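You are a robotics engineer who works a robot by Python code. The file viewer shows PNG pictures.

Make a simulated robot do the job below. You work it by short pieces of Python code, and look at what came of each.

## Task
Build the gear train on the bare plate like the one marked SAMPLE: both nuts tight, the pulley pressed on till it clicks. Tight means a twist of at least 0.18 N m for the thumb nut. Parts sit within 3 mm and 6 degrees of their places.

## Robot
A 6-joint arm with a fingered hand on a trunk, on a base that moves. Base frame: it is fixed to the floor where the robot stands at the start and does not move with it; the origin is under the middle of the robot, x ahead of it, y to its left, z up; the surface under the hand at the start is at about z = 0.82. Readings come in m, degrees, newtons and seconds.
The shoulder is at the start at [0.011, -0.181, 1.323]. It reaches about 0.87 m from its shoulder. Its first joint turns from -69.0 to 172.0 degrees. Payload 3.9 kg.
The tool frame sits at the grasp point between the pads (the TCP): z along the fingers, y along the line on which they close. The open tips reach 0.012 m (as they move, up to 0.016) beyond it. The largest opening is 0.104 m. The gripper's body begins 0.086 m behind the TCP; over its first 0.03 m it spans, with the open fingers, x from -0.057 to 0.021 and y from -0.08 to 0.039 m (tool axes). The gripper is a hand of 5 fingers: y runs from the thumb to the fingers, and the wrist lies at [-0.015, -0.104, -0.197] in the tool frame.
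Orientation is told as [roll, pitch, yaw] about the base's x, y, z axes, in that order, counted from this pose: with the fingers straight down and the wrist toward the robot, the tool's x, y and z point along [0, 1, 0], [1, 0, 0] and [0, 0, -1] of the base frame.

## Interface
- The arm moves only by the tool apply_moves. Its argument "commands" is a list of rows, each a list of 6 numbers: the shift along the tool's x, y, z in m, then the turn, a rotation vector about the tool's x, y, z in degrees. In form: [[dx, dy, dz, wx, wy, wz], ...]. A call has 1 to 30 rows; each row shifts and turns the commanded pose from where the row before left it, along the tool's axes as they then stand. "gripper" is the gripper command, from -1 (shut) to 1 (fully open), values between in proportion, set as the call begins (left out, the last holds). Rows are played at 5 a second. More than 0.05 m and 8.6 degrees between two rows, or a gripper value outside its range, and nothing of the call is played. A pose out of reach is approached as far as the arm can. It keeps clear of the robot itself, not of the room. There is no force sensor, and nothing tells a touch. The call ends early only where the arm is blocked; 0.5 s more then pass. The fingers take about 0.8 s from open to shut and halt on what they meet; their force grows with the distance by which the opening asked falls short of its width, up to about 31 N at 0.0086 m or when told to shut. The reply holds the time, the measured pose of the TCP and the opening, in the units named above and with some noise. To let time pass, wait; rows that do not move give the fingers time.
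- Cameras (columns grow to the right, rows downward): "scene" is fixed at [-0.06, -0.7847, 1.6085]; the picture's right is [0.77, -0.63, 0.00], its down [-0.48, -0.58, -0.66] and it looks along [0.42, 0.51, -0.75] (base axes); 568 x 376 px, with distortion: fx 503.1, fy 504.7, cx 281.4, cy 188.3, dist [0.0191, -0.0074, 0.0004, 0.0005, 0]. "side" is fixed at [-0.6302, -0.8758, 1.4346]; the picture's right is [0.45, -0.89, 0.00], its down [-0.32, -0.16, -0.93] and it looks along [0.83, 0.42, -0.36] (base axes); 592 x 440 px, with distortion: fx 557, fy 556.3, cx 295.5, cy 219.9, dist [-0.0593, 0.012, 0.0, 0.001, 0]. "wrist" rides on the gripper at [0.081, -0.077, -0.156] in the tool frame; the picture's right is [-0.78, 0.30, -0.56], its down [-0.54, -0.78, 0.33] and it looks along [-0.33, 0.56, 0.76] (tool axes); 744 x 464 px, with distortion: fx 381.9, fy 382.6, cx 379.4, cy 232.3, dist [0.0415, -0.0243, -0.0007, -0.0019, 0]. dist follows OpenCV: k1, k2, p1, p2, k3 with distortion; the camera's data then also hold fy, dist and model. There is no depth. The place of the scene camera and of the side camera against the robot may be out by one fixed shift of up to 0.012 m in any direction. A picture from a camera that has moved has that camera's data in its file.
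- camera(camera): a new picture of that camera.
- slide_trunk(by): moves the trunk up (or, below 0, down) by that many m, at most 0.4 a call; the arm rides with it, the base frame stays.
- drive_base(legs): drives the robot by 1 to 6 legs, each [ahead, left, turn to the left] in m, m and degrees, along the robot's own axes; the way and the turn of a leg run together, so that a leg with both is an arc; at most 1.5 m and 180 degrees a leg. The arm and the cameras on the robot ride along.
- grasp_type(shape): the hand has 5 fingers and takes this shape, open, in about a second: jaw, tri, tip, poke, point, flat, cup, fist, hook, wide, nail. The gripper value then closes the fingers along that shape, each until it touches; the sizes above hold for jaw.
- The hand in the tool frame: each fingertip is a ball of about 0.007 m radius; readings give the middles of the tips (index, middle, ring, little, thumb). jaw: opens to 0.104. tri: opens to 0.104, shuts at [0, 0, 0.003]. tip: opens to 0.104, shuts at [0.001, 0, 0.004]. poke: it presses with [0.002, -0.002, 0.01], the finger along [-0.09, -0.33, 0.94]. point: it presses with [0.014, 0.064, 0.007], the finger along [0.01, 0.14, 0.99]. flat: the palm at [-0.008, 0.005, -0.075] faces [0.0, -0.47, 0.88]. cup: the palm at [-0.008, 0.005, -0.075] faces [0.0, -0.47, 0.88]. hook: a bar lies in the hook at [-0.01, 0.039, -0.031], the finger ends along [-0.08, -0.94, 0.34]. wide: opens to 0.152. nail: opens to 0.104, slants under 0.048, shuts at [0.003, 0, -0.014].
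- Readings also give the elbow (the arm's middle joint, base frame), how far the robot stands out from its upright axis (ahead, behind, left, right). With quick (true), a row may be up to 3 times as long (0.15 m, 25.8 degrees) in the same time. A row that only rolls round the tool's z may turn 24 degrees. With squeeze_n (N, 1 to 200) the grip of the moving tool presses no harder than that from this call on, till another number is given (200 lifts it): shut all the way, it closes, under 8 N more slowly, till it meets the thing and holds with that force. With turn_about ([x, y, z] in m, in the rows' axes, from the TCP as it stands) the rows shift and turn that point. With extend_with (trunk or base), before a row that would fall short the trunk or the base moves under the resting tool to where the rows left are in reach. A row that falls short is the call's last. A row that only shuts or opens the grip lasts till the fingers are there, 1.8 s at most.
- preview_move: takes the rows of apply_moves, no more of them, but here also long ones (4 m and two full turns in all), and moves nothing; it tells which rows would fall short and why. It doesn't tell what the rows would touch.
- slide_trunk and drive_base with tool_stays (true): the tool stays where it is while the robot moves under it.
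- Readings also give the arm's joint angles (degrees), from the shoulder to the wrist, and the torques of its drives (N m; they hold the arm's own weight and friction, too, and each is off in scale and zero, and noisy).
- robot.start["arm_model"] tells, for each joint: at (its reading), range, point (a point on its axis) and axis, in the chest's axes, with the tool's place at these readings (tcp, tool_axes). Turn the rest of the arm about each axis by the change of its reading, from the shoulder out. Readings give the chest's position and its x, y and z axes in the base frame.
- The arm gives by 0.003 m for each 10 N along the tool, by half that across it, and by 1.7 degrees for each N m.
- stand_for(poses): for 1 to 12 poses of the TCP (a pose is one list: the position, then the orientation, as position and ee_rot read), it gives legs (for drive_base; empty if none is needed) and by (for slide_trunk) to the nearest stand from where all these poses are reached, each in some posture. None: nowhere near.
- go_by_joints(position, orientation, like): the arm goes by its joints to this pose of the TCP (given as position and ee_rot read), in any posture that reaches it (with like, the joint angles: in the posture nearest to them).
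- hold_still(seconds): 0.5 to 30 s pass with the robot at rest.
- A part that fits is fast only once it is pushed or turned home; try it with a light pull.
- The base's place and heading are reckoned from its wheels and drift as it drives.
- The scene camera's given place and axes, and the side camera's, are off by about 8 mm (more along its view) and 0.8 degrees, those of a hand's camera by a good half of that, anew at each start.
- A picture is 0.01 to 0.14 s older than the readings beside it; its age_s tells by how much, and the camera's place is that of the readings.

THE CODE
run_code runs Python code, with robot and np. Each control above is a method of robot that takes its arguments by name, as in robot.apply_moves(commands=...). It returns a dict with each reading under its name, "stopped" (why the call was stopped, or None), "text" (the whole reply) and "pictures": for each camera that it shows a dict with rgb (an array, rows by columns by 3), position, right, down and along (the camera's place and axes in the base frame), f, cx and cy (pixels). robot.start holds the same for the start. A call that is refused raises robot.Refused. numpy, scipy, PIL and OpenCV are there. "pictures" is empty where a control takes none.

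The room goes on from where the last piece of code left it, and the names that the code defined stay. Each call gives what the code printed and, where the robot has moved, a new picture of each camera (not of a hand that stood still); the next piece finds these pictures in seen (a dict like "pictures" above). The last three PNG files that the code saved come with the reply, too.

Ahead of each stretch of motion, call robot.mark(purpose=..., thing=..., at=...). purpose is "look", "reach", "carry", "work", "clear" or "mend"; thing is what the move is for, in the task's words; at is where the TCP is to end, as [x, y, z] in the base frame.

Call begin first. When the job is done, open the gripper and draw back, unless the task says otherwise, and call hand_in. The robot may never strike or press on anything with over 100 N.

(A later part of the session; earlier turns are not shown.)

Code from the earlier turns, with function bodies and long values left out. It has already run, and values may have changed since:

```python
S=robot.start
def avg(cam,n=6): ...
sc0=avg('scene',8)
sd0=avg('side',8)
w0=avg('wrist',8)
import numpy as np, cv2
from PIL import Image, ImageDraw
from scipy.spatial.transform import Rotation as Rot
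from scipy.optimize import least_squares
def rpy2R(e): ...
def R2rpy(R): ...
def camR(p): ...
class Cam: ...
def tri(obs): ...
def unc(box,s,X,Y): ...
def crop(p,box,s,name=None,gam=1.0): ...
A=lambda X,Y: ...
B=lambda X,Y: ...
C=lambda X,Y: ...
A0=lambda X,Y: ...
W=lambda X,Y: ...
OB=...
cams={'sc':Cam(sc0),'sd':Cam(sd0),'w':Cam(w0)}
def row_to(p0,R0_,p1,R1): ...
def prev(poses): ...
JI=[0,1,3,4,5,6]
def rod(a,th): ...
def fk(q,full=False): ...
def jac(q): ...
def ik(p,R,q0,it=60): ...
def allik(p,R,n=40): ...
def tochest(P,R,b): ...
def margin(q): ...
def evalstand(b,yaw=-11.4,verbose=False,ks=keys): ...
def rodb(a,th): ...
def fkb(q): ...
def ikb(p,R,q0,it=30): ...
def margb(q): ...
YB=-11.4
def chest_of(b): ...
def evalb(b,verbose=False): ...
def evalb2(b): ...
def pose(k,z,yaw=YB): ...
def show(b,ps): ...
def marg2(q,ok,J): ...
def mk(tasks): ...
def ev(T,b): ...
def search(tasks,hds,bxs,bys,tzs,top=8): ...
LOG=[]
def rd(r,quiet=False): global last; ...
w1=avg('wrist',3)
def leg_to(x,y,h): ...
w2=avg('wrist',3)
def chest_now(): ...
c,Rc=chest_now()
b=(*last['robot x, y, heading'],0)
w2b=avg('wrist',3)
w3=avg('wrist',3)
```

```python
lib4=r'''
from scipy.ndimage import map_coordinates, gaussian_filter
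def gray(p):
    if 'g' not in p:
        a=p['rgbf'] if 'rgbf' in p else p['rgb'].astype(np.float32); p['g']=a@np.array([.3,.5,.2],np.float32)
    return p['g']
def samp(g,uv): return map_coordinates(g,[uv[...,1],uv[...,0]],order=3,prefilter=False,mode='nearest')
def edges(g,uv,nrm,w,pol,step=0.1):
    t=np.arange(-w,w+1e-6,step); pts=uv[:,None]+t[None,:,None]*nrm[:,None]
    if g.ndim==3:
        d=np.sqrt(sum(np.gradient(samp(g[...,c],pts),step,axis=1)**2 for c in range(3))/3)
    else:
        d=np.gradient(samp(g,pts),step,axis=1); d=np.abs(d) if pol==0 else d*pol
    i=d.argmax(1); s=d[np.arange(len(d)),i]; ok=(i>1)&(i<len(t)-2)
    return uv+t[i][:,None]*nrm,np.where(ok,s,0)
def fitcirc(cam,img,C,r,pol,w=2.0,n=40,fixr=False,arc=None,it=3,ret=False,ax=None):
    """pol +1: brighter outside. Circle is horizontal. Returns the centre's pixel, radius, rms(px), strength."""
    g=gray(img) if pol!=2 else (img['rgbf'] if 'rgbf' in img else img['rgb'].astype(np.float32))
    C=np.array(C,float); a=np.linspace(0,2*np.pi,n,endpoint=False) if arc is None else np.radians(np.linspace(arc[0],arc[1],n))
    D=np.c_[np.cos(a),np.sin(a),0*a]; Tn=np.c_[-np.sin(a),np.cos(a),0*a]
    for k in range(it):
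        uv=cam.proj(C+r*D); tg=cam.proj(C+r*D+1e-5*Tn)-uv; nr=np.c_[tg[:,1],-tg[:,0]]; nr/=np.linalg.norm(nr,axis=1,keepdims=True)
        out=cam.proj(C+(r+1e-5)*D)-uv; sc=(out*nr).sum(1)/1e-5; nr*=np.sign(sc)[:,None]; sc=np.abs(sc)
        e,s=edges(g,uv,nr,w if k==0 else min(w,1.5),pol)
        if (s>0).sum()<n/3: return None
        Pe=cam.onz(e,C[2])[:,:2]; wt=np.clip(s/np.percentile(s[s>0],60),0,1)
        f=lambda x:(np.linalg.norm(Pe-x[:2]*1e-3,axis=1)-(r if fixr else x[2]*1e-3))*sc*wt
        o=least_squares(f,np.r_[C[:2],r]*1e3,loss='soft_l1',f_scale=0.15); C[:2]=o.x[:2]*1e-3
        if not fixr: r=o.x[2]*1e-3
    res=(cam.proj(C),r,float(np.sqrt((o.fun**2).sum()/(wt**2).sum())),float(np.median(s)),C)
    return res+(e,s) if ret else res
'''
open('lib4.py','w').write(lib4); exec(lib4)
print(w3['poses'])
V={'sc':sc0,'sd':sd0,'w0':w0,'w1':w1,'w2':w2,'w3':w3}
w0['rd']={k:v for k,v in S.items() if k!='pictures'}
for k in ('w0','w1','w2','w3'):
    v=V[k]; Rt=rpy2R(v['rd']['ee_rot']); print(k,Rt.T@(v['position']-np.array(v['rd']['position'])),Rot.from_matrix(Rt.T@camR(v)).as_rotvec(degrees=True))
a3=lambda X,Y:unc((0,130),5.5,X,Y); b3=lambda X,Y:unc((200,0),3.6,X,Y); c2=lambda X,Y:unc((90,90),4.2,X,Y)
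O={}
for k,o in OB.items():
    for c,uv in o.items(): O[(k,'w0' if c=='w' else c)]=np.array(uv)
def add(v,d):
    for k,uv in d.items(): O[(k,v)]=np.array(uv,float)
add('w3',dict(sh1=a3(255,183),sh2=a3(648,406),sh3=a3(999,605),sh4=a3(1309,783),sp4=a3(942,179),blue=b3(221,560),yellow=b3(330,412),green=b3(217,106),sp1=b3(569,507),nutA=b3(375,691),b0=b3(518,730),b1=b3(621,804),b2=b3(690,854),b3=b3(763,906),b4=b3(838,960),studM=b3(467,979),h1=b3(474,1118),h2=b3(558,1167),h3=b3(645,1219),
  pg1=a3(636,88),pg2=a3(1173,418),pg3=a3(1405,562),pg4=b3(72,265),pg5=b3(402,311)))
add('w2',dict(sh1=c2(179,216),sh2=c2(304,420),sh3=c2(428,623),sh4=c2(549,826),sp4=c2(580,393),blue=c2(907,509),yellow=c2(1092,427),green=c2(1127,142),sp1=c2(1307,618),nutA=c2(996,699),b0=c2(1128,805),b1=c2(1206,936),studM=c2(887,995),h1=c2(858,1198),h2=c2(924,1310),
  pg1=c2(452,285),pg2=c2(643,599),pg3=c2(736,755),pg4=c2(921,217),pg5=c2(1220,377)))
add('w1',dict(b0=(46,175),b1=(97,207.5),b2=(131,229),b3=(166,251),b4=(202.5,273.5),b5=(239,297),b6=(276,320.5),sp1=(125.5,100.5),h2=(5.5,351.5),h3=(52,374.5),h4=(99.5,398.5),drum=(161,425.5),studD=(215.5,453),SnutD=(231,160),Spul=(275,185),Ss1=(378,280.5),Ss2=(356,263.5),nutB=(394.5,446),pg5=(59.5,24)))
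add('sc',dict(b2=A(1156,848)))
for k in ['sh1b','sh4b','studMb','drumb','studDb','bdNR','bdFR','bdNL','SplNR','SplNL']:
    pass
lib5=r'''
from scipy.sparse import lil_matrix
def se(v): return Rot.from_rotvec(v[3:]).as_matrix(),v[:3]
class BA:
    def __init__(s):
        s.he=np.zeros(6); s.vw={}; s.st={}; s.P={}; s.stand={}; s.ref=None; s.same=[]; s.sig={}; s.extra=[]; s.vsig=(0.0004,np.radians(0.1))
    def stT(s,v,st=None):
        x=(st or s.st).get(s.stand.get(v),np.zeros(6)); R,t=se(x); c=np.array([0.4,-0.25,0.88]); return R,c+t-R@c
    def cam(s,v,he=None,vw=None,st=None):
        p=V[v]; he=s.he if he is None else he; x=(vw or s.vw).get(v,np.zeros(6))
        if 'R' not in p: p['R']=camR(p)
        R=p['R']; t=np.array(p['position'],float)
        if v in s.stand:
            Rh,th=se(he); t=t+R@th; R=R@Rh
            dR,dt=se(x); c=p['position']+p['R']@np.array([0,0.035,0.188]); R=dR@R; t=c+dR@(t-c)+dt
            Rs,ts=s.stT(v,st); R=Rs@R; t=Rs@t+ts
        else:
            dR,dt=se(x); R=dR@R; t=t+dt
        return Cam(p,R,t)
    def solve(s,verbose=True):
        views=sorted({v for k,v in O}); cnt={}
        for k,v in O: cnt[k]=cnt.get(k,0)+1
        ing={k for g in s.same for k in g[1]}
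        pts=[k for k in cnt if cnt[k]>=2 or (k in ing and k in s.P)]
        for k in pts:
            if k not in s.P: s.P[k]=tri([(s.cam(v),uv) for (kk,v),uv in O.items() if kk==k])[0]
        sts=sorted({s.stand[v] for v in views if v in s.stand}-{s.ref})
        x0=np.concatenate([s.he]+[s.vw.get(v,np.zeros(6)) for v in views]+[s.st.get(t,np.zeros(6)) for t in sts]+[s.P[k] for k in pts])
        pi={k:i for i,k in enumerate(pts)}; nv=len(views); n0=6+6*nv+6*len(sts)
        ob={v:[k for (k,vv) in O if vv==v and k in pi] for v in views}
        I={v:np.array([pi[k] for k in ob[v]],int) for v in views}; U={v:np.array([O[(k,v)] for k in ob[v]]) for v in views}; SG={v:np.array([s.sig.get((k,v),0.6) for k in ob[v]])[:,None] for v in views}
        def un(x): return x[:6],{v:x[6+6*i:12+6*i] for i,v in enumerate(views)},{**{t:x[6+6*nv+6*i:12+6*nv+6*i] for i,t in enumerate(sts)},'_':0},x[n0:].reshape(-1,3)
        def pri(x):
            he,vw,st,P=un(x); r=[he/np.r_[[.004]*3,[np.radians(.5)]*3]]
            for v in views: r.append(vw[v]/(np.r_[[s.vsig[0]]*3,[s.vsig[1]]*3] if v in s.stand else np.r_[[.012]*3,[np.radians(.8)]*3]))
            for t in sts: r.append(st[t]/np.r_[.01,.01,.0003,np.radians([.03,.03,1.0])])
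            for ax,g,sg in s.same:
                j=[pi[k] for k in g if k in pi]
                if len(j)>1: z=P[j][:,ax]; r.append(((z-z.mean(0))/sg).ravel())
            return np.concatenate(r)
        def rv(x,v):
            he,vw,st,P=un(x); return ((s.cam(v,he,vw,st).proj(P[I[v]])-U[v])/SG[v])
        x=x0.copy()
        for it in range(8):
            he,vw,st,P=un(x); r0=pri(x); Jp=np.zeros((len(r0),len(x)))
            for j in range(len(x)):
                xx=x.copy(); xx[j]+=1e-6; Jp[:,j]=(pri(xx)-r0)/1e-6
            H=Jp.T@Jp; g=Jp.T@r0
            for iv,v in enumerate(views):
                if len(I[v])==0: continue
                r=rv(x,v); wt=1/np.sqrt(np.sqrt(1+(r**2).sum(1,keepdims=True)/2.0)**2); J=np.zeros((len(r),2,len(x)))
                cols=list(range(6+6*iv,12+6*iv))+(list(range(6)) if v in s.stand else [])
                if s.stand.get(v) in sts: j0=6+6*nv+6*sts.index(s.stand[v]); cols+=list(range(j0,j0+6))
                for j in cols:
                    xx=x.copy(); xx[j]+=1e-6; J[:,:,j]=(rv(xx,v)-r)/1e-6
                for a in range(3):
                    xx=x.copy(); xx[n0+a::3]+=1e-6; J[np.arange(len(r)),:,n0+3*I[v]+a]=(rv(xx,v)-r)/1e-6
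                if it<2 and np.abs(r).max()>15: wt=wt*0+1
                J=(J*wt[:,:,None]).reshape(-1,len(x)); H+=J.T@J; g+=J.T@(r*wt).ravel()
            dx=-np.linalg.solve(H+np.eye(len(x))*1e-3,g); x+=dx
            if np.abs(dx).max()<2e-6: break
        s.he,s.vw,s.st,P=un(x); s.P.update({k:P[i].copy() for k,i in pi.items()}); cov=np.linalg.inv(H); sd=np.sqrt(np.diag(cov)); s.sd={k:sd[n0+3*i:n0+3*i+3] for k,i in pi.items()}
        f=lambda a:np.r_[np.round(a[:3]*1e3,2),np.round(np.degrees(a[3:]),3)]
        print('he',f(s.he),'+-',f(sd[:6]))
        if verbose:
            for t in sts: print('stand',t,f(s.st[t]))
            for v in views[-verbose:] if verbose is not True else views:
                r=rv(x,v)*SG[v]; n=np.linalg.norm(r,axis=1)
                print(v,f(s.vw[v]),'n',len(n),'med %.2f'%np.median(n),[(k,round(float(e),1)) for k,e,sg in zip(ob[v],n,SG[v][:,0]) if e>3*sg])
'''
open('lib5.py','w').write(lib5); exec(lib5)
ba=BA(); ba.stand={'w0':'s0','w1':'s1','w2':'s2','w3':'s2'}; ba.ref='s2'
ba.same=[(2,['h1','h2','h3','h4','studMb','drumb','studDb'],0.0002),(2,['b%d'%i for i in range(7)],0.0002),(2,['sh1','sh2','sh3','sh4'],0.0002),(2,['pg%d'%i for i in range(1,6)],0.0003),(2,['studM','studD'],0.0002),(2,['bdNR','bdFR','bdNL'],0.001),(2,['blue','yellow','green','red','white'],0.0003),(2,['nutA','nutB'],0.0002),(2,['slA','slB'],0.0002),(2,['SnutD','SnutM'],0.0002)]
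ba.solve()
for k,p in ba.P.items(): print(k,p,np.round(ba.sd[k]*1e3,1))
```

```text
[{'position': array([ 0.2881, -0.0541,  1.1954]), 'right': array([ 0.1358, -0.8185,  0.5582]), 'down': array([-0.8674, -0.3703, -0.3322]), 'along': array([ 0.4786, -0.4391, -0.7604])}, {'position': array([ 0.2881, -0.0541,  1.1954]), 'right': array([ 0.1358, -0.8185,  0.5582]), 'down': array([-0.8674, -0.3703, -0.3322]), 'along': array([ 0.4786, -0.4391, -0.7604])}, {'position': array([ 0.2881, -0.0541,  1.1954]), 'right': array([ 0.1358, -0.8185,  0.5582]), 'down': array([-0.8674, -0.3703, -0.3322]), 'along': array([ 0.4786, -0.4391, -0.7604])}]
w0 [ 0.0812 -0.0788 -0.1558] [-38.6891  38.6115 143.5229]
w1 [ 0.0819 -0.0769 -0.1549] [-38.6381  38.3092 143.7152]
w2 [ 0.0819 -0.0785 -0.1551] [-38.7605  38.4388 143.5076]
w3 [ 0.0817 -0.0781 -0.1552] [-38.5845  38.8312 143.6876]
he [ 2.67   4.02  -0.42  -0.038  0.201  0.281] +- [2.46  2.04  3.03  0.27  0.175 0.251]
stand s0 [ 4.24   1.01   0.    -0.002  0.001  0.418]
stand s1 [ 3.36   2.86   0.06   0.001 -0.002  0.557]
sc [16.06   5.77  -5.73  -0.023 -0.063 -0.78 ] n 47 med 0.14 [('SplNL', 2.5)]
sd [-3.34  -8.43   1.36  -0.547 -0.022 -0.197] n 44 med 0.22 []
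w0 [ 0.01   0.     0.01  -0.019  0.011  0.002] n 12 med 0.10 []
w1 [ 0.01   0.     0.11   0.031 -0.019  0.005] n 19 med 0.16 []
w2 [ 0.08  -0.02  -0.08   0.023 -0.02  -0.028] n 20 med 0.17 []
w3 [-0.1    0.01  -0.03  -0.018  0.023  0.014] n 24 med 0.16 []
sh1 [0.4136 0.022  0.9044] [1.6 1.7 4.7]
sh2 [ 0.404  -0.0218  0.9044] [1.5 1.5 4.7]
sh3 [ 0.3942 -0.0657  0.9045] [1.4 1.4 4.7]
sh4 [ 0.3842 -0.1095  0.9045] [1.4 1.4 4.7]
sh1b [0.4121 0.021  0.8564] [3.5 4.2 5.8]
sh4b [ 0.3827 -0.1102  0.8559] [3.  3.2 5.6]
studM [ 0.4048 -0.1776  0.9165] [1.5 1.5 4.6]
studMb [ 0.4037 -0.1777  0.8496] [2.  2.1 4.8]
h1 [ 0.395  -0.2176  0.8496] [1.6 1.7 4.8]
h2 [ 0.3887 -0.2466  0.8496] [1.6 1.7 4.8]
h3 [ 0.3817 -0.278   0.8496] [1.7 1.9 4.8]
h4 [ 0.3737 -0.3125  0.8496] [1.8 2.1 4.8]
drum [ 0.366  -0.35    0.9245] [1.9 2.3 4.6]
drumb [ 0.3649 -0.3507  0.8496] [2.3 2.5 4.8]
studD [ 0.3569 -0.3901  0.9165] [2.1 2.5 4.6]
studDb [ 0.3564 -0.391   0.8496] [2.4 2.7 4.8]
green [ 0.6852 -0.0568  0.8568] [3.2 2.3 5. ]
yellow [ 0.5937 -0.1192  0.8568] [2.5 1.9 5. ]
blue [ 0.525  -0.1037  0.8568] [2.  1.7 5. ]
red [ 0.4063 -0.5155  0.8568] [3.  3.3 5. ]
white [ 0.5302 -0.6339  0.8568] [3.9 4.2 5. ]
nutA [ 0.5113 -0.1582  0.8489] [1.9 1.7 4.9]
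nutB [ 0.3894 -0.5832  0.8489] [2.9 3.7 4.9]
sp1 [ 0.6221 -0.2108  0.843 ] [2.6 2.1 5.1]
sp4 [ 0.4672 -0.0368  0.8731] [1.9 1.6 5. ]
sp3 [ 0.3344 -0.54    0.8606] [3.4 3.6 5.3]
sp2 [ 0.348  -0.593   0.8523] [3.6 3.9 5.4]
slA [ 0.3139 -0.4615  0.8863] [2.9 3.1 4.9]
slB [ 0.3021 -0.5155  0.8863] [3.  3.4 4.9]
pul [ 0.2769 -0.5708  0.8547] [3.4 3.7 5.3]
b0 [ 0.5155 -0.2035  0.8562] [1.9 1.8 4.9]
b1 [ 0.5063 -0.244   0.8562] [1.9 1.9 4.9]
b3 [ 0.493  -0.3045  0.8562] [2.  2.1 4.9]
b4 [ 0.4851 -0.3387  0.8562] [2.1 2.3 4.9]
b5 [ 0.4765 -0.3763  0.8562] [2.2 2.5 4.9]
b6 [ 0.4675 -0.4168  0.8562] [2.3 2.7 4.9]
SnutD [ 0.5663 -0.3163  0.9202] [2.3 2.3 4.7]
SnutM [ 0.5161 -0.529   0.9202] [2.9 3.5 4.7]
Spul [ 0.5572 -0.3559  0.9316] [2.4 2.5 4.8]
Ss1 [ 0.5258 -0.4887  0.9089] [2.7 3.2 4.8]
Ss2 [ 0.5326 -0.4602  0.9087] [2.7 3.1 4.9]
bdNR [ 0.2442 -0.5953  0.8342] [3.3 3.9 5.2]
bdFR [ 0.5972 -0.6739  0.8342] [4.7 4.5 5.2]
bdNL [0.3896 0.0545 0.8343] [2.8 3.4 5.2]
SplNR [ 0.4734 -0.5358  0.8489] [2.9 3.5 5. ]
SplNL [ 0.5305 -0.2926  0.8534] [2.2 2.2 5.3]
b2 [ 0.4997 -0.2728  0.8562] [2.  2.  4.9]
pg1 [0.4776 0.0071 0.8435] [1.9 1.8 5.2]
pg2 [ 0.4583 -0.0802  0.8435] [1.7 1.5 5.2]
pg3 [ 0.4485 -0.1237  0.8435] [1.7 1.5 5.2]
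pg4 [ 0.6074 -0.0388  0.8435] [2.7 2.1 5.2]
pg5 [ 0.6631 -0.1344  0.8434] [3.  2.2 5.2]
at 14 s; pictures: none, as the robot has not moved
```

```python
sc3=avg('scene',3); sd3=avg('side',3)
# nominal camera-in-tool from the readings
ws=[w0,w1,w2,w2b,w3]
Tc=np.mean([rpy2R(v['rd']['ee_rot']).T@(v['position']-np.array(v['rd']['position'])) for v in ws],0)
Rc_=Rot.from_matrix([rpy2R(v['rd']['ee_rot']).T@camR(v) for v in ws]).mean().as_matrix()
print(Tc,Rc_.T)
def ball_outline(cam,C,r,n=60):
    d=C-cam.t; L=np.linalg.norm(d); d=d/L; a=np.cross(d,[0.1,0.2,1]); a/=np.linalg.norm(a); b=np.cross(d,a); t=np.linspace(0,2*np.pi,n)
    rr=r*np.sqrt(1-(r/L)**2); return cam.proj(C-d*r*r/L+rr*(np.outer(np.cos(t),a)+np.outer(np.sin(t),b)))
def circ3(C,r,n=60):
    t=np.linspace(0,2*np.pi,n); return np.array(C)+r*np.c_[np.cos(t),np.sin(t),0*t]
def over(p,box,s,curves=(),name=None,gam=1.0,pts=()):
    im=crop(p,box,s,None,gam); d=ImageDraw.Draw(im)
    cols=['red','cyan','yellow','magenta','lime','orange']
    for i,c in enumerate(curves):
        col=cols[i%6]
        if isinstance(c,tuple): c,col=c
        q=(np.array(c)-np.array(box[:2])+.5)*s-.5; d.line([tuple(x) for x in q],fill=col,width=1)
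    for c in pts:
        q=(np.array(c)-np.array(box[:2])+.5)*s-.5; d.ellipse([q[0]-1.5,q[1]-1.5,q[0]+1.5,q[1]+1.5],fill='red')
    if name: im.save(name)
    return im
def sheet(ims,name,cols=3):
    w=max(i.width for i in ims);h=max(i.height for i in ims); rows=(len(ims)+cols-1)//cols
    o=Image.new('RGB',(w*min(cols,len(ims)),h*rows))
    for i,m in enumerate(ims): o.paste(m,(w*(i%cols),h*(i//cols)))
    o.save(name)
def bx(uv,h,hh=None): hh=hh or h; u,v=int(round(uv[0])),int(round(uv[1])); return (u-h,v-hh,u+h,v+hh)
def toolcam(p,he):
    Rh,th=se(he); return Cam(p,Rc_@Rh,Tc+Rc_@th)
ims=[]
for v in (w0,w3):
    c=toolcam(v,ba.he); ft=np.array(v['rd']['fingertips'])
    for j,h in ((0,40),(4,40)): ims.append(over(v,bx(c.proj(ft[j])+[12,0 if j==0 else -12],h),9,[ball_outline(c,f,0.007) for f in ft],gam=0.7))
sheet(ims,'a.png',2)
ims=[]
for vv,rdv,st in (((sc0,sd0),w0['rd'],'w0'),((sc3,sd3),w3['rd'],'w3')):
    Rs,ts=ba.stT(st); F=(np.array(rdv['position'])+np.array(rdv['fingertips'])@rpy2R(rdv['ee_rot']).T)@Rs.T+ts
    for p,cn in zip(vv,('sc','sd')):
        c=ba.cam(cn); ims.append(over(p,bx(c.proj((F[0]+F[4])/2),45,30),8,[ball_outline(c,f,0.007) for f in F],gam=0.7))
sheet(ims,'b.png',2)
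```

```text
[ 0.0821 -0.078  -0.1554] [[-0.7757  0.2955 -0.5576]
 [-0.535  -0.7766  0.3326]
 [-0.3348  0.5563  0.7605]]
at 14 s; pictures: a.png, b.png
```

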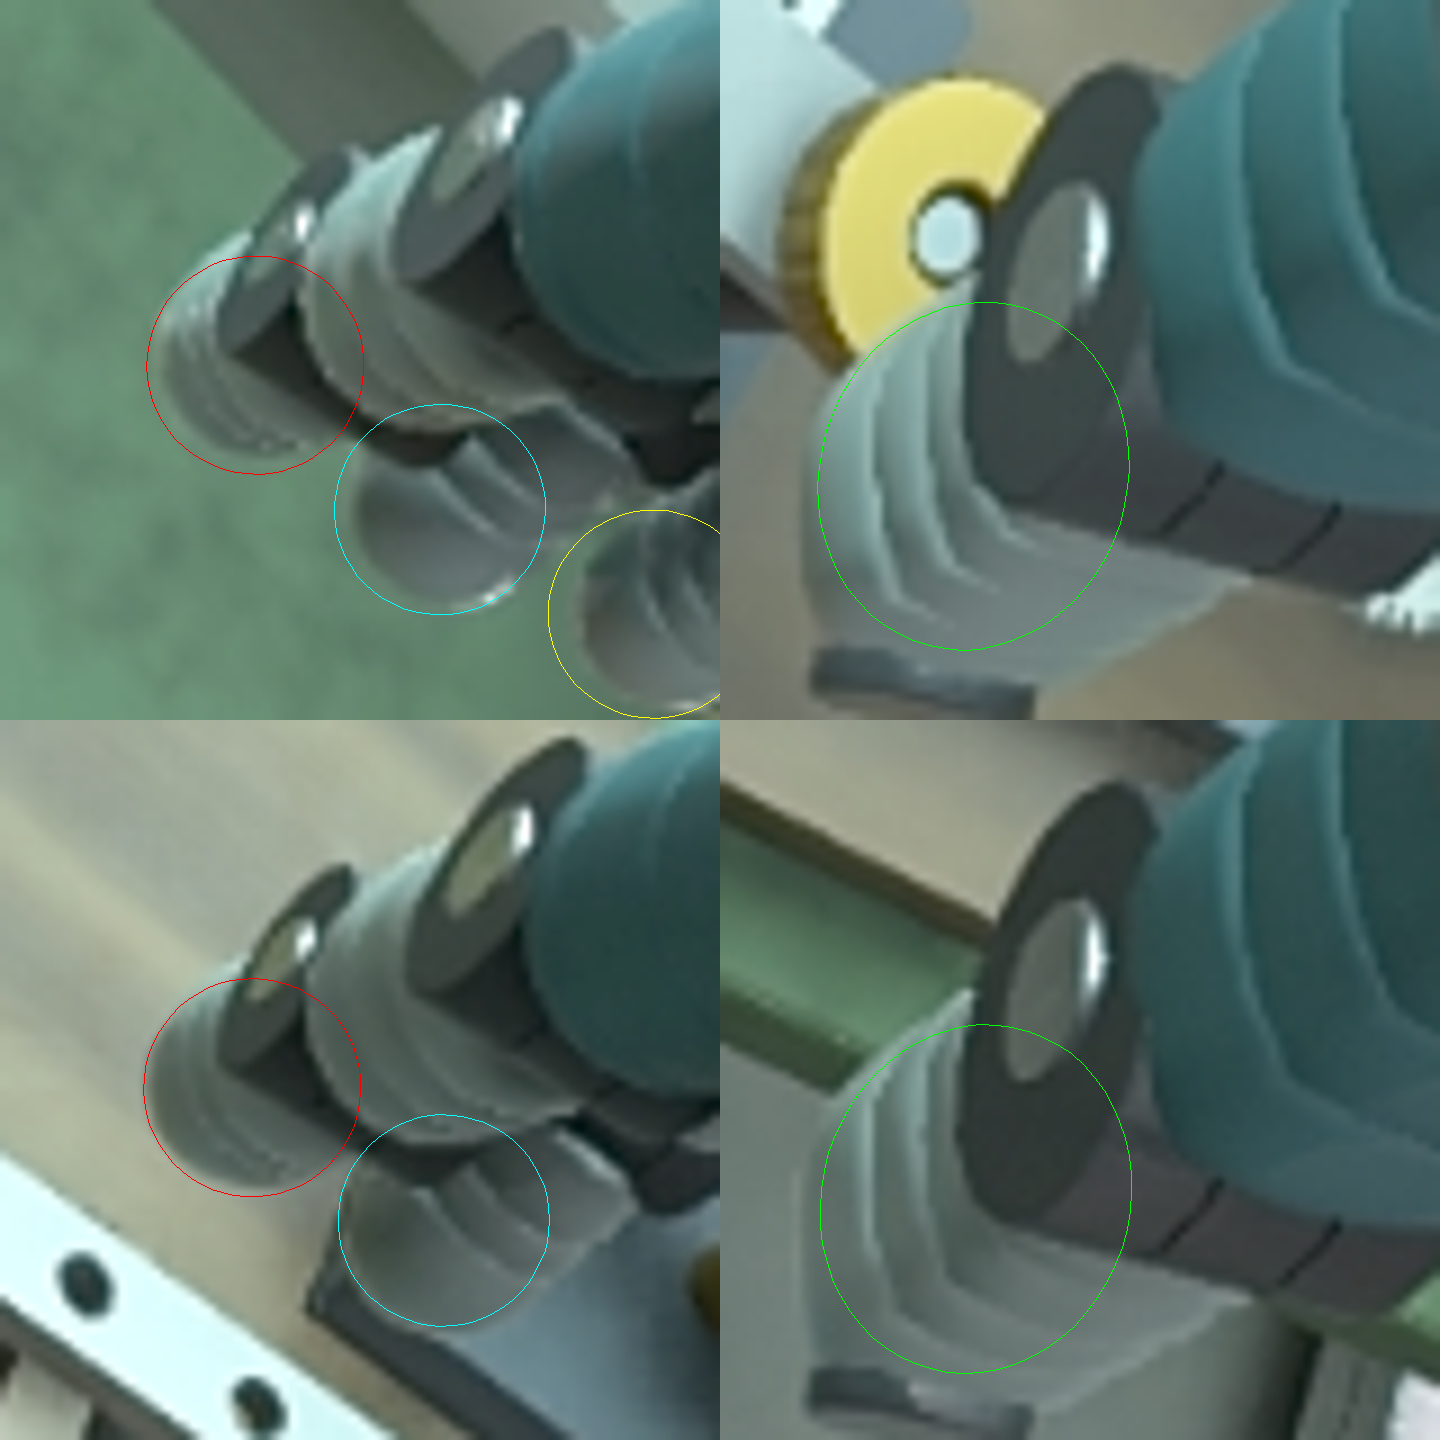

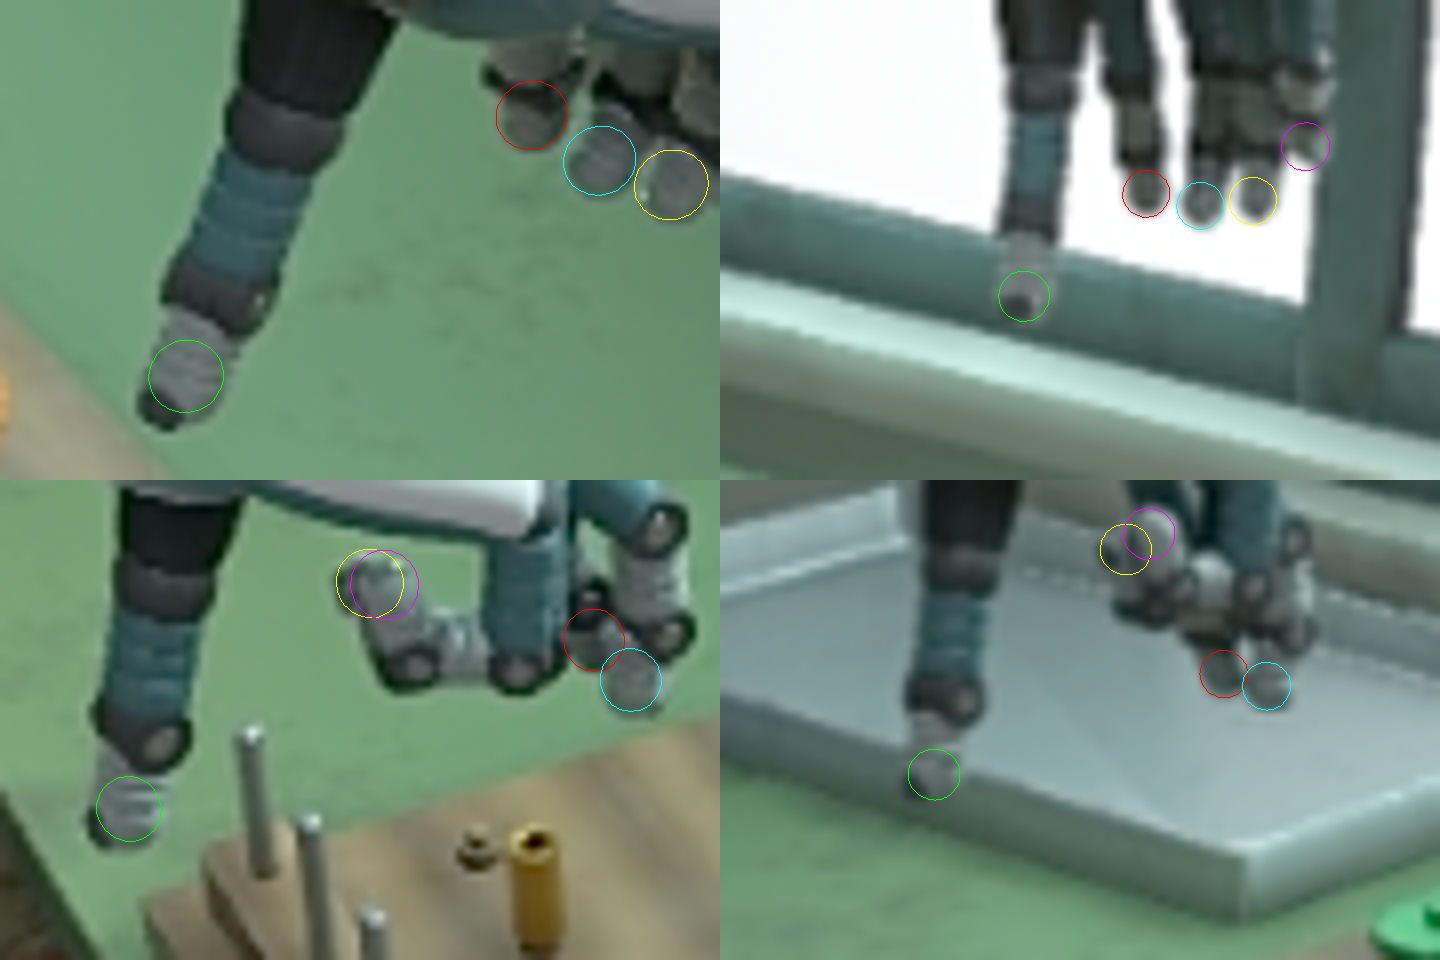

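```python
FE={}
for k in ['h1','h2','h3','h4']: FE[k]=(0.0043,1)
for k in ['b%d'%i for i in range(7)]: FE[k]=(0.0047,1)
for k in ['sh1','sh2','sh3','sh4','studM','studD','drum']: FE[k]=(0.0028,-1)
for k in ['sp1','sp2','sp3','sp4','blue','yellow','green','red','white','nutA','nutB','slA','slB']: FE[k]=(0.0045,1)
def refine(v,keys=None,w=1.5,verbose=True):
    cam=ba.cam(v); ims=[]; out=[]
    for k in keys or FE:
        if (k,v) not in O and keys is None: continue
        C=cam.onz(O[(k,v)],ba.P[k][2]) if (k,v) in O else ba.P[k]
        r=fitcirc(cam,V[v],C,FE[k][0],FE[k][1],w=w)
        if r is None: continue
        out.append('%s r%.2f e%.2f s%.0f d%.2f'%(k,r[1]*1e3,r[2],r[3],np.linalg.norm(r[0]-cam.proj(C))))
        if r[2]<0.25 and r[3]>8: O[(k,v)]=r[0]; ba.sig[(k,v)]=0.15+r[2]
    if verbose: print(v,'; '.join(out))
for v in ('w0','w1','w2','w3'): refine(v)
ba.solve()
for k,p in ba.P.items():
    if k in FE: print(k,p)
```

```text
w0 b3 r4.81 e0.27 s99 d2.03; b4 r4.61 e0.11 s97 d0.35; b5 r4.62 e0.05 s88 d0.09; b6 r4.60 e0.11 s78 d0.06; sp1 r4.68 e0.15 s106 d0.84
w1 h2 r4.13 e0.16 s51 d0.94; h3 r4.07 e0.07 s50 d0.57; h4 r4.07 e0.08 s46 d0.22; b0 r4.49 e0.10 s99 d0.44; b1 r4.46 e0.08 s114 d0.33; b2 r4.48 e0.10 s117 d0.42; b3 r4.46 e0.14 s107 d0.33; b4 r4.44 e0.08 s99 d0.19; b5 r4.51 e0.09 s99 d0.27; b6 r4.49 e0.07 s86 d0.32; studD r3.04 e0.10 s45 d1.53; drum r2.63 e0.10 s44 d1.10; sp1 r4.63 e0.07 s97 d0.99; nutB r4.29 e0.17 s48 d1.07
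w2 h1 r3.97 e0.07 s66 d0.29; h2 r3.99 e0.11 s68 d0.05; b0 r4.45 e0.08 s107 d0.39; b1 r4.24 e0.06 s122 d0.31; sh1 r2.82 e0.37 s63 d0.55; sh2 r2.73 e0.12 s69 d0.18; sh3 r2.78 e0.08 s85 d0.39; sh4 r2.84 e0.11 s86 d0.36; studM r3.04 e0.12 s81 d0.52; sp1 r4.27 e0.10 s97 d0.22; sp4 r4.51 e0.09 s125 d0.12; blue r3.96 e0.11 s76 d0.11; yellow r3.77 e0.12 s96 d0.04; green r4.04 e0.07 s74 d0.23; nutA r4.27 e0.07 s110 d0.21
w3 h1 r3.88 e0.07 s63 d0.29; h2 r3.88 e0.08 s68 d0.21; h3 r3.93 e0.08 s64 d0.28; b0 r4.25 e0.09 s111 d0.49; b1 r4.32 e0.10 s108 d0.35; b2 r4.32 e0.11 s114 d0.16; b3 r4.35 e0.10 s103 d0.23; b4 r4.30 e0.13 s81 d0.28; sh1 r2.69 e0.10 s76 d0.39; sh2 r2.76 e0.12 s84 d0.41; sh3 r2.72 e0.11 s87 d0.27; sh4 r2.75 e0.08 s84 d0.09; studM r3.18 e0.13 s73 d0.30; sp1 r4.34 e0.09 s77 d0.36; sp4 r4.60 e0.09 s116 d0.09; blue r4.03 e0.09 s72 d0.26; yellow r3.73 e0.08 s92 d0.15; green r4.15 e0.08 s66 d0.22; nutA r4.30 e0.09 s108 d0.24
he [ 2.55   4.28  -0.4    0.046  0.247  0.299] +- [2.36  1.88  2.97  0.245 0.149 0.24 ]
stand s0 [ 4.47   1.11  -0.04  -0.003  0.002  0.374]
stand s1 [ 3.06   2.74   0.12   0.002 -0.003  0.546]
sc [15.53   5.47  -5.23  -0.02  -0.089 -0.791] n 47 med 0.14 [('SplNL', 2.5)]
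sd [-3.73  -8.68   2.41  -0.53   0.007 -0.218] n 44 med 0.24 []
w0 [ 0.01   0.    -0.07  -0.045  0.013  0.002] n 12 med 0.09 []
w1 [ 0.     0.     0.21   0.056 -0.028  0.004] n 19 med 0.07 []
w2 [ 0.08  -0.02  -0.18   0.023 -0.014 -0.043] n 20 med 0.07 []
w3 [-0.11   0.02   0.04  -0.022  0.017  0.031] n 24 med 0.06 []
sh1 [0.4136 0.0216 0.9052]
sh2 [ 0.4038 -0.0221  0.9052]
sh3 [ 0.394  -0.0659  0.9052]
sh4 [ 0.3841 -0.1095  0.9052]
studM [ 0.4049 -0.1777  0.9173]
h1 [ 0.3952 -0.2177  0.85  ]
h2 [ 0.3888 -0.2463  0.85  ]
h3 [ 0.3817 -0.2779  0.85  ]
h4 [ 0.374  -0.3125  0.85  ]
drum [ 0.3655 -0.3502  0.9252]
studD [ 0.3565 -0.3909  0.9173]
green [ 0.6858 -0.0569  0.8573]
yellow [ 0.5939 -0.1192  0.8573]
blue [ 0.5249 -0.1037  0.8573]
red [ 0.4063 -0.5158  0.8573]
white [ 0.5302 -0.6342  0.8573]
nutA [ 0.5118 -0.1582  0.8488]
nutB [ 0.3904 -0.5833  0.8488]
sp1 [ 0.6225 -0.2109  0.8439]
sp4 [ 0.4676 -0.0367  0.8733]
sp3 [ 0.3344 -0.5403  0.8609]
sp2 [ 0.3481 -0.5932  0.8525]
slA [ 0.3139 -0.4617  0.8867]
slB [ 0.302  -0.5157  0.8867]
b0 [ 0.5157 -0.2037  0.8562]
b1 [ 0.5066 -0.2442  0.8563]
b3 [ 0.4932 -0.3045  0.8562]
b4 [ 0.4854 -0.3389  0.8563]
b5 [ 0.477  -0.3764  0.8563]
b6 [ 0.4679 -0.4168  0.8563]
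b2 [ 0.5002 -0.2729  0.8563]
at 14 s; pictures: none, as the robot has not moved
```

```python
lib6=r'''
from scipy.spatial.transform import Slerp
def yawR(y): return rpy2R([0,0,y])
def G(gap): return float(np.clip(gap/0.052-1,-1,1))
def plan(way,p0,R0_,vmax=0.03,acc=0.012,rad=0.03,wmax=7.0,vend=None):
    """way: list of (pos,R). Corner-rounded path, eased; returns list of poses."""
    Ps=[np.array(p0,float)]+[np.array(w[0],float) for w in way]; Rs=[R0_]+[w[1] for w in way]
    rv=[Rot.from_matrix(R@R0_.T).as_rotvec() for R in Rs]; k=vmax/np.radians(wmax)
    X=np.array([np.r_[p,r*k] for p,r in zip(Ps,rv)]); X=X[np.r_[True,np.linalg.norm(np.diff(X,axis=0),axis=1)>1e-7]]
    if len(X)<2: return [(Ps[-1],Rs[-1])]
    pts=[X[0]]
    for i in range(1,len(X)-1):
        a,b=X[i-1]-X[i],X[i+1]-X[i]; la,lb=np.linalg.norm(a),np.linalg.norm(b)
        A_=X[i]+a/la*min(rad,la*0.5); B_=X[i]+b/lb*min(rad,lb*0.5)
        for t in np.linspace(0,1,12): pts.append((1-t)**2*A_+2*t*(1-t)*X[i]+t*t*B_)
    pts.append(X[-1]); pts=np.array(pts); s=np.r_[0,np.cumsum(np.linalg.norm(np.diff(pts,axis=0),axis=1)+1e-12)]; L=s[-1]
    ss=np.linspace(0,L,400); v=np.minimum(vmax,np.minimum(np.sqrt(2*acc*(ss+acc*0.05)),np.sqrt(2*acc*(L-ss+acc*0.05)))); T=np.r_[0,np.cumsum(np.diff(ss)/(0.5*(v[1:]+v[:-1])))]
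    n=max(1,int(np.ceil(T[-1]-0.2))); sq=np.interp(np.linspace(0,T[-1],n+1)[1:],T,ss)
    Y=np.array([np.interp(sq,s,pts[:,j]) for j in range(6)]).T
    return [(y[:3],Rot.from_rotvec(y[3:]/k).as_matrix()@R0_) for y in Y]
def rows_of(poses,p,R):
    rows=[]
    for q,Rq in poses: rows.append([float(x) for x in row_to(p,R,q,Rq)]); p,R=q,Rq
    return rows
def brief():
    l=last; print('t',l['time_s'],'p',l['position'],'e',l['ee_rot'],'err mm',np.round((np.array(l['position'])-cp)*1e3,1),'gap',l['finger_gap'],'q',l['joint angles'],'tq',l['joint torques'])
def play(poses,gripper=None,check=True,quiet=False,**kw):
    global cp,cR
    rows=rows_of(poses,cp,cR)
    if check:
        for i in range(0,len(rows),30):
            if i==0:
                t=robot.preview_move(commands=rows[:30])['text']
                if 'fall short' in t.split('\n')[0] and 'no row' not in t and 'none' not in t.split('\n')[0]: print('PREVIEW',t); raise RuntimeError('short')
    for i in range(0,len(rows),30):
        a=dict(commands=rows[i:i+30],**kw)
        if gripper is not None: a['gripper']=gripper
        r=rd(robot.apply_moves(**a),True)
        if r['stopped'] or 'short' in r['text'] or 'measured one' in r['text']:
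            print('!!',r['stopped'],'|',r['text'].split('\n')[-1]); cp=np.array(r['position']); cR=rpy2R(r['ee_rot']); brief(); r['bad']=True; return r
        cp,cR=poses[min(i+29,len(poses)-1)]; cp=np.array(cp)
    if not quiet: brief()
    r['bad']=False
    return r
def go(way,gripper=None,vmax=0.03,acc=0.012,rad=0.03,wmax=7.0,**kw):
    return play(plan(way,cp,cR,vmax,acc,rad,wmax),gripper,**kw)
def snap(name,n=2,stand=None):
    p=avg('wrist',n); p['rd']=last; p['cmd']=(cp.copy(),cR.copy()); V[name]=p; ba.stand[name]=stand or STAND; return p
'''
open('lib6.py','w').write(lib6); exec(lib6)
STAND='s2'
cp=np.array([0.348,-0.15,1.04]); cR=yawR(YB)
UX=np.array([np.cos(np.radians(-12.65)),np.sin(np.radians(-12.65)),0])
d=ba.P['studM']-ba.P['studD']; print('plate yaw',-np.degrees(np.arctan2(d[0],d[1])),np.linalg.norm(d))
YB=-12.75
tgt=np.r_[ba.P['sh4'][:2],0.935]
print(robot.preview_move(commands=rows_of(plan([(tgt,yawR(YB))],cp,cR),cp,cR))['text'])
```

```text
plate yaw -12.798173174181565 0.2186243856481588
every row is in reach
fingertips at the last pose, as now bent (base frame): [[0.442, -0.115, 0.932], [0.44, -0.131, 0.931], [0.372, -0.132, 0.99], [0.368, -0.143, 0.997], [0.326, -0.096, 0.933]]
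at 14 s; pictures: scene, wrist, side
```

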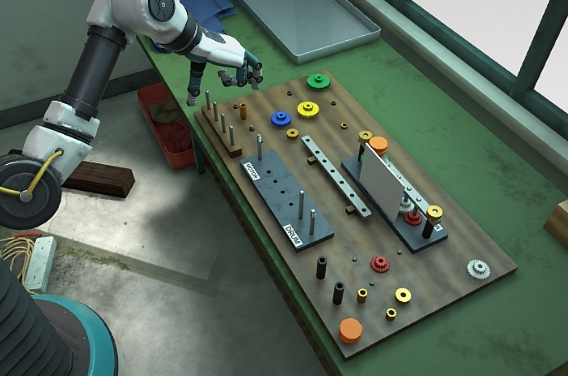

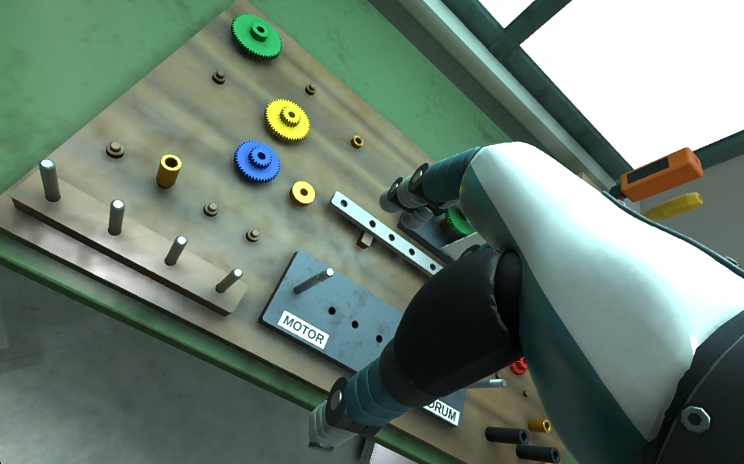

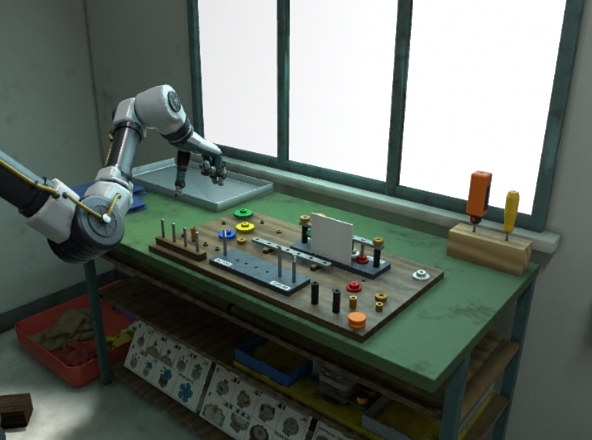

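```python
lib6=lib6.replace("if 'fall short' in t.split('\\n')[0] and 'no row' not in t and 'none' not in t.split('\\n')[0]:","if 'every row is in reach' not in t:")
open('lib6.py','w').write(lib6); exec(lib6)
robot.mark(purpose='reach',thing='shaft',at=[0.384,-0.1095,0.89])
r=go([(tgt+[0,0,0.03],yawR(YB)),(tgt,yawR(YB))],gripper=G(0.022))
print(last['fingertips'])
w4=snap('w4',3)
```

```text
t 15.8 p [0.3838, -0.1096, 0.9363] e [-0.2, 0.1, -12.5] err mm [-0.3 -0.1  1.3] gap 0.0244 q [24.7, 20.1, 0.0, 82.6, 1.4, -74.8, 28.3] tq [13.34, 5.44, 0.34, 6.61, -1.04, 0.69, -0.04]
[[0.009, 0.0176, 0.0044], [-0.0091, 0.0182, 0.0026], [-0.0252, -0.0072, -0.0555], [-0.0357, -0.008, -0.0619], [-0.0003, -0.0197, 0.0035]]
at 16 s; pictures: scene, wrist, side
```

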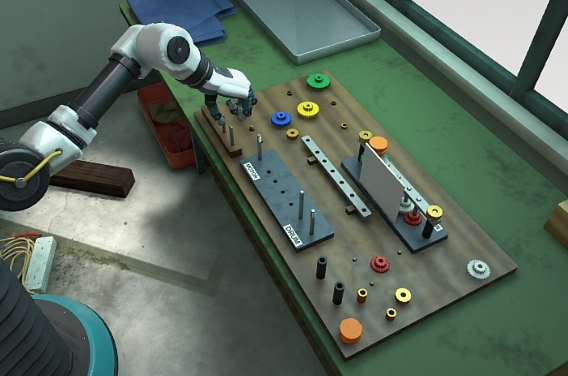

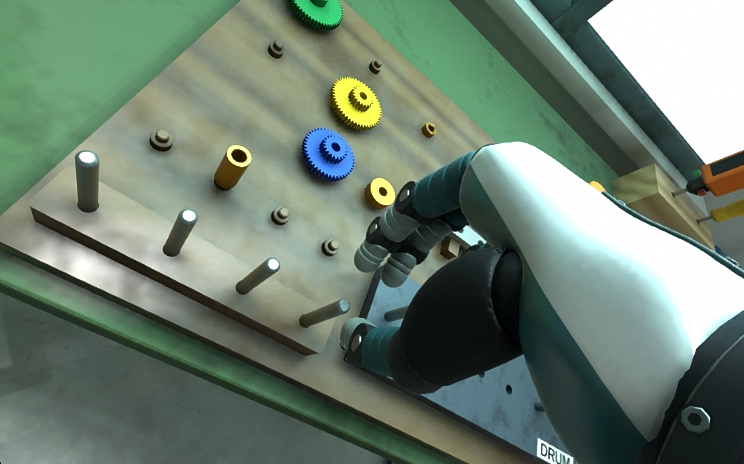

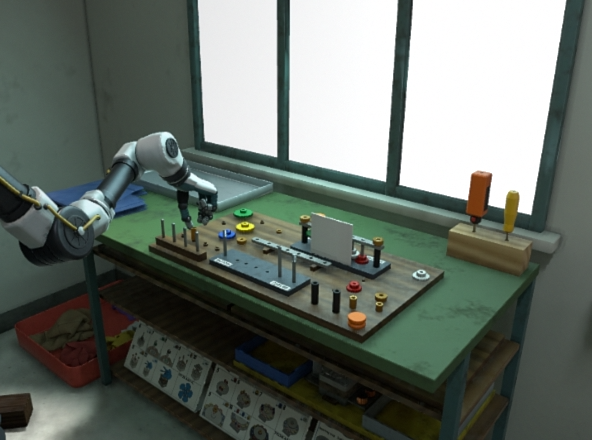

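```python
for k in ['pg1','pg2','pg3','pg4','pg5']: FE[k]=(0.0035,-1)
RAD={'h':0.004,'b':0.0044,'sh':0.00275,'studM':0.0031,'studD':0.0031,'drum':0.0027,'sp':0.0045,'blue':0.004,'yellow':0.0038,'green':0.0041,'nut':0.0043}
for k in FE:
    for a,rr in RAD.items():
        if k==a or (k.startswith(a) and len(k)==len(a)+1): FE[k]=(rr,FE[k][1])
GONE=set(['pg1','pg2','pg3','pg4','pg5'])
def detect(v,w=3.0,excl=(),verbose=True,thr=0.7):
    p=V[v]
    for rnd in range(2):
        cam=ba.cam(v); det={}
        for k,(rr,pol) in FE.items():
            if k in GONE or k in excl or k not in ba.P: continue
            if (ba.P[k]-cam.t)@cam.R[:,2]<0.05: continue
            uv=cam.proj(ba.P[k])
            if not(10<uv[0]<734 and 10<uv[1]<454): continue
            if np.linalg.norm(cam.ray(uv)-(ba.P[k]-cam.t)/np.linalg.norm(ba.P[k]-cam.t))>1e-3: continue
            f=fitcirc(cam,p,ba.P[k],rr,pol,w=w if rnd==0 else 1.5,n=32)
            if f is None or f[2]>0.2 or f[3]<15 or abs(f[1]/rr-1)>0.16: continue
            det[k]=f
        ks=list(det)
        if not ks: print('no features'); return
        P=np.array([ba.P[k] for k in ks]); U=np.array([det[k][0] for k in ks])
        def res(x):
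            c=ba.cam(v,vw={v:x*1e-3}); return np.r_[((c.proj(P)-U)/0.15).ravel(),x[:3]/0.8,x[3:]/3.]
        o=least_squares(res,ba.vw.get(v,np.zeros(6))*1e3,loss='soft_l1',f_scale=2.); ba.vw[v]=o.x*1e-3
    e=np.linalg.norm(ba.cam(v).proj(P)-U,axis=1)
    for k in [k for (k,vv) in O if vv==v and k in FE]: del O[(k,v)]
    for k,ee in zip(ks,e):
        if ee<thr or ba.sd[k].max()>0.003 and ee<3 and sum(1 for (kk,vv) in O if kk==k and vv in ba.stand)<2: O[(k,v)]=det[k][0]; ba.sig[(k,v)]=0.1+det[k][2]
    if verbose: print(v,'dpose',np.round(o.x[:3],2),np.round(np.degrees(o.x[3:]*1e-3),3),' '.join('%s:%.2f'%(k,ee) for k,ee in zip(ks,e)))
detect('w4'); ba.solve()
def toolpose(v):
    c=ba.cam(v); tc=toolcam(V[v],ba.he); R=c.R@tc.R.T; return c.t-R@tc.t,R
def tv(v):
    p,R=toolpose(v); print(v,'tool',p,R2rpy(R),'read',V[v]['rd']['position'],V[v]['rd']['ee_rot'])
for v in ('w2','w3','w4'): tv(v)
print(ba.P['sh4'],ba.P['h1'])
c=toolcam(w4,ba.he); ft=np.array(w4['rd']['fingertips'])
over(w4,(290,215,440,385),8,[ball_outline(c,f,0.007) for f in ft],'a.png',gam=0.7)
```

```text
w4 dpose [ 0.97  1.49 -1.71] [-0.216 -0.026 -0.059] h3:0.10 h4:0.24 b2:0.17 sh1:0.02 sh2:0.15 sh3:0.06 sp1:0.08 sp4:0.16 blue:0.20 yellow:0.08 nutA:0.13
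he [ 2.77   3.1    0.07  -0.053  0.265  0.264] +- [2.29  1.76  2.94  0.221 0.125 0.215]
stand s0 [ 2.33   4.06  -0.02  -0.003  0.002  0.354]
stand s1 [ 1.85   5.11   0.17   0.001 -0.003  0.516]
sc [20.46  11.72  -6.82   0.013  0.088 -0.837] n 47 med 0.16 [('SplNL', 2.5)]
sd [ 5.17  -0.86   3.03  -0.476  0.135 -0.28 ] n 44 med 0.26 []
w0 [ 0.     0.01  -0.03  -0.036  0.017  0.002] n 12 med 0.10 []
w1 [ 0.     0.01   0.3    0.063 -0.023  0.004] n 19 med 0.07 []
w2 [ 0.04   0.03  -0.25   0.029  0.012 -0.054] n 20 med 0.09 []
w3 [-0.23  -0.34   0.09  -0.012  0.001  0.034] n 24 med 0.08 []
w4 [ 0.15   0.28  -0.11  -0.047 -0.003  0.005] n 11 med 0.04 []
w2 tool [ 0.3807 -0.1636  1.0673] [ 0.1289 -0.1485 18.8956] read [0.381, -0.1631, 1.0678] [0.2, -0.2, 18.9]
w3 tool [ 0.348  -0.1505  1.0402] [ -0.0541   0.003  -11.419 ] read [0.3479, -0.1501, 1.0402] [-0.2, 0.2, -11.4]
w4 tool [ 0.3831 -0.1114  0.9351] [ -0.1724   0.0512 -12.5614] read [0.3838, -0.1096, 0.9363] [-0.2, 0.1, -12.5]
[ 0.3833 -0.1094  0.9097] [ 0.3945 -0.2165  0.8541]
at 16 s; pictures: a.png
```

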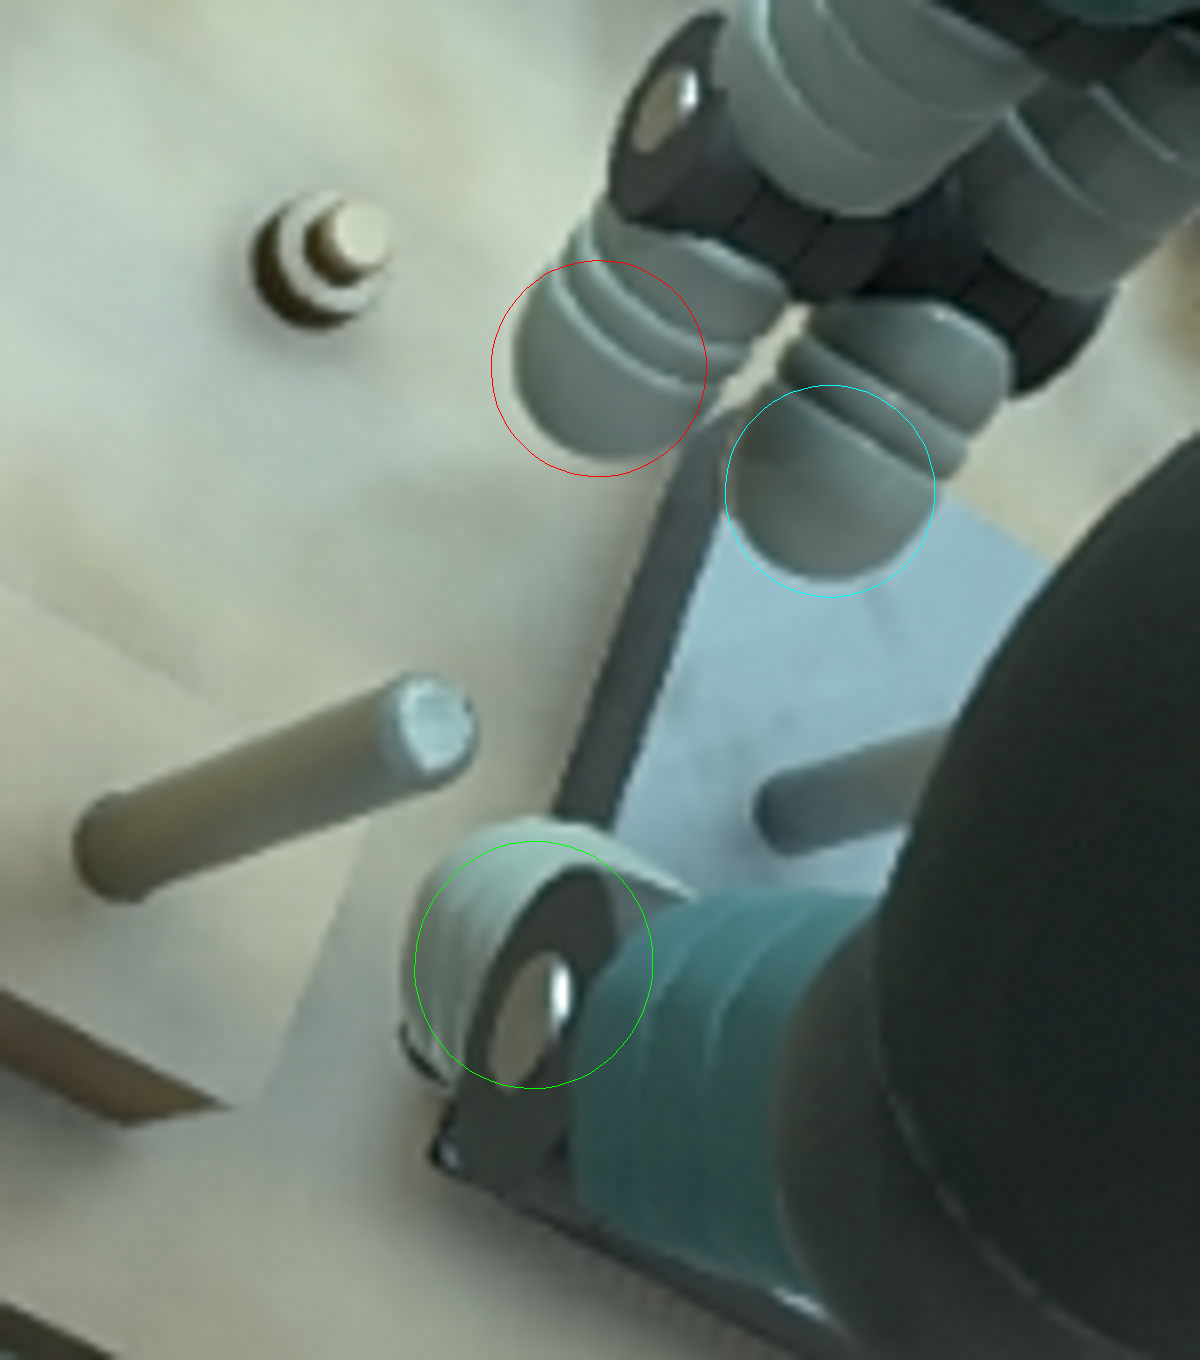

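```python
def fitball(cam,img,C,r,a0,a1,w=3.0,fixr=False):
    # arc given as image angles (deg, 0=right, 90=down)
    C=np.array(C,float); g=img['rgbf']; sh=np.zeros(2); dr=0
    uv0=ball_outline(cam,C,r,120)[:-1]; c0=cam.proj(C); ang=np.degrees(np.arctan2(*(uv0-c0)[:,::-1].T))%360
    m=((ang-a0)%360)<=((a1-a0)%360); uv0=uv0[m]; nr=uv0-c0; rp=np.linalg.norm(nr,axis=1); nr/=rp[:,None]
    for it in range(3):
        uv=uv0+sh+dr*nr*rp[:,None]; e,s=edges(g,uv,nr,w if it==0 else 1.5,2); wt=np.clip(s/np.percentile(s,60),0,1)
        o=least_squares(lambda x:(((e-uv0-x[:2])*nr).sum(1)-(0 if fixr else x[2])*rp)*wt,np.r_[sh,dr],loss='soft_l1',f_scale=0.15); sh=o.x[:2]; dr=0 if fixr else o.x[2]
    return c0+sh,sh,r*(1+dr),np.sqrt((o.fun**2).sum()/(wt**2).sum())
TO=[]
for v,js in (('w0',(0,1,2)),('w1',(0,1,2)),('w3',(0,1)),('w4',(0,1))):
    c=toolcam(V[v],ba.he); ft=np.array(V[v]['rd']['fingertips'])
    for j in js:
        a0,a1=(70,215) if v!='w4' else (45,200)
        if j>0 and v!='w4': a1=200
        f=fitball(c,V[v],ft[j],0.0064,a0,a1); f2=fitball(c,V[v],ft[j],0.0063,a0,a1,fixr=True); print(v,j,f[1],round(f[2]*1e3,2),round(f[3],2),'|',f2[1],round(f2[3],2))
        TO.append((v,j,ft[j],f2[0]))
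for v in ('w0','w1','w2','w3','w4'):
    p=V[v]; Rt=rpy2R(p['rd']['ee_rot']); Rn=camR(p)@Rc_.T; print(v,'cam-derived tool',p['position']-Rn@np.array([0.081,-0.077,-0.156]),R2rpy(Rn),'read',p['rd']['position'],p['rd']['ee_rot'])
p=seen['wrist']; print(p['position'],w4['position'],p['along'],w4['along'])
def fkread(l):
    c=np.array(l['chest position']); R=np.array(l['chest axes']).T; p,Rt=fk(np.array(l['joint angles'])[JI]); return c+R@p,R2rpy(R@Rt)
for l in LOG: print(fkread(l),l['position'],l['ee_rot'])
```

```text
w0 0 [ 1.2722 -2.0816] 6.23 0.14 | [ 1.3786 -2.1637] 0.14
w0 1 [ 1.1022 -1.2497] 5.98 0.1 | [ 1.5401 -1.7394] 0.16
code29:8: RuntimeWarning: divide by zero encountered in divide
  uv=uv0+sh+dr*nr*rp[:,None]; e,s=edges(g,uv,nr,w if it==0 else 1.5,2); wt=np.clip(s/np.percentile(s,60),0,1)
code29:8: RuntimeWarning: invalid value encountered in divide
  uv=uv0+sh+dr*nr*rp[:,None]; e,s=edges(g,uv,nr,w if it==0 else 1.5,2); wt=np.clip(s/np.percentile(s,60),0,1)
Traceback (most recent call last):
  File "code29", line 17, in <module>
    f=fitball(c,V[v],ft[j],0.0064,a0,a1); f2=fitball(c,V[v],ft[j],0.0063,a0,a1,fixr=True); print(v,j,f[1],round(f[2]*1e3,2),round(f[3],2),'|',f2[1],round(f2[3],2))
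  File "code29", line 9, in fitball
    o=least_squares(lambda x:(((e-uv0-x[:2])*nr).sum(1)-(0 if fixr else x[2])*rp)*wt,np.r_[sh,dr],loss='soft_l1',f_scale=0.15); sh=o.x[:2]; dr=0 if fixr else o.x[2]
ValueError: Residuals are not finite in the initial point.
at 16 s; pictures: none, as the robot has not moved
```

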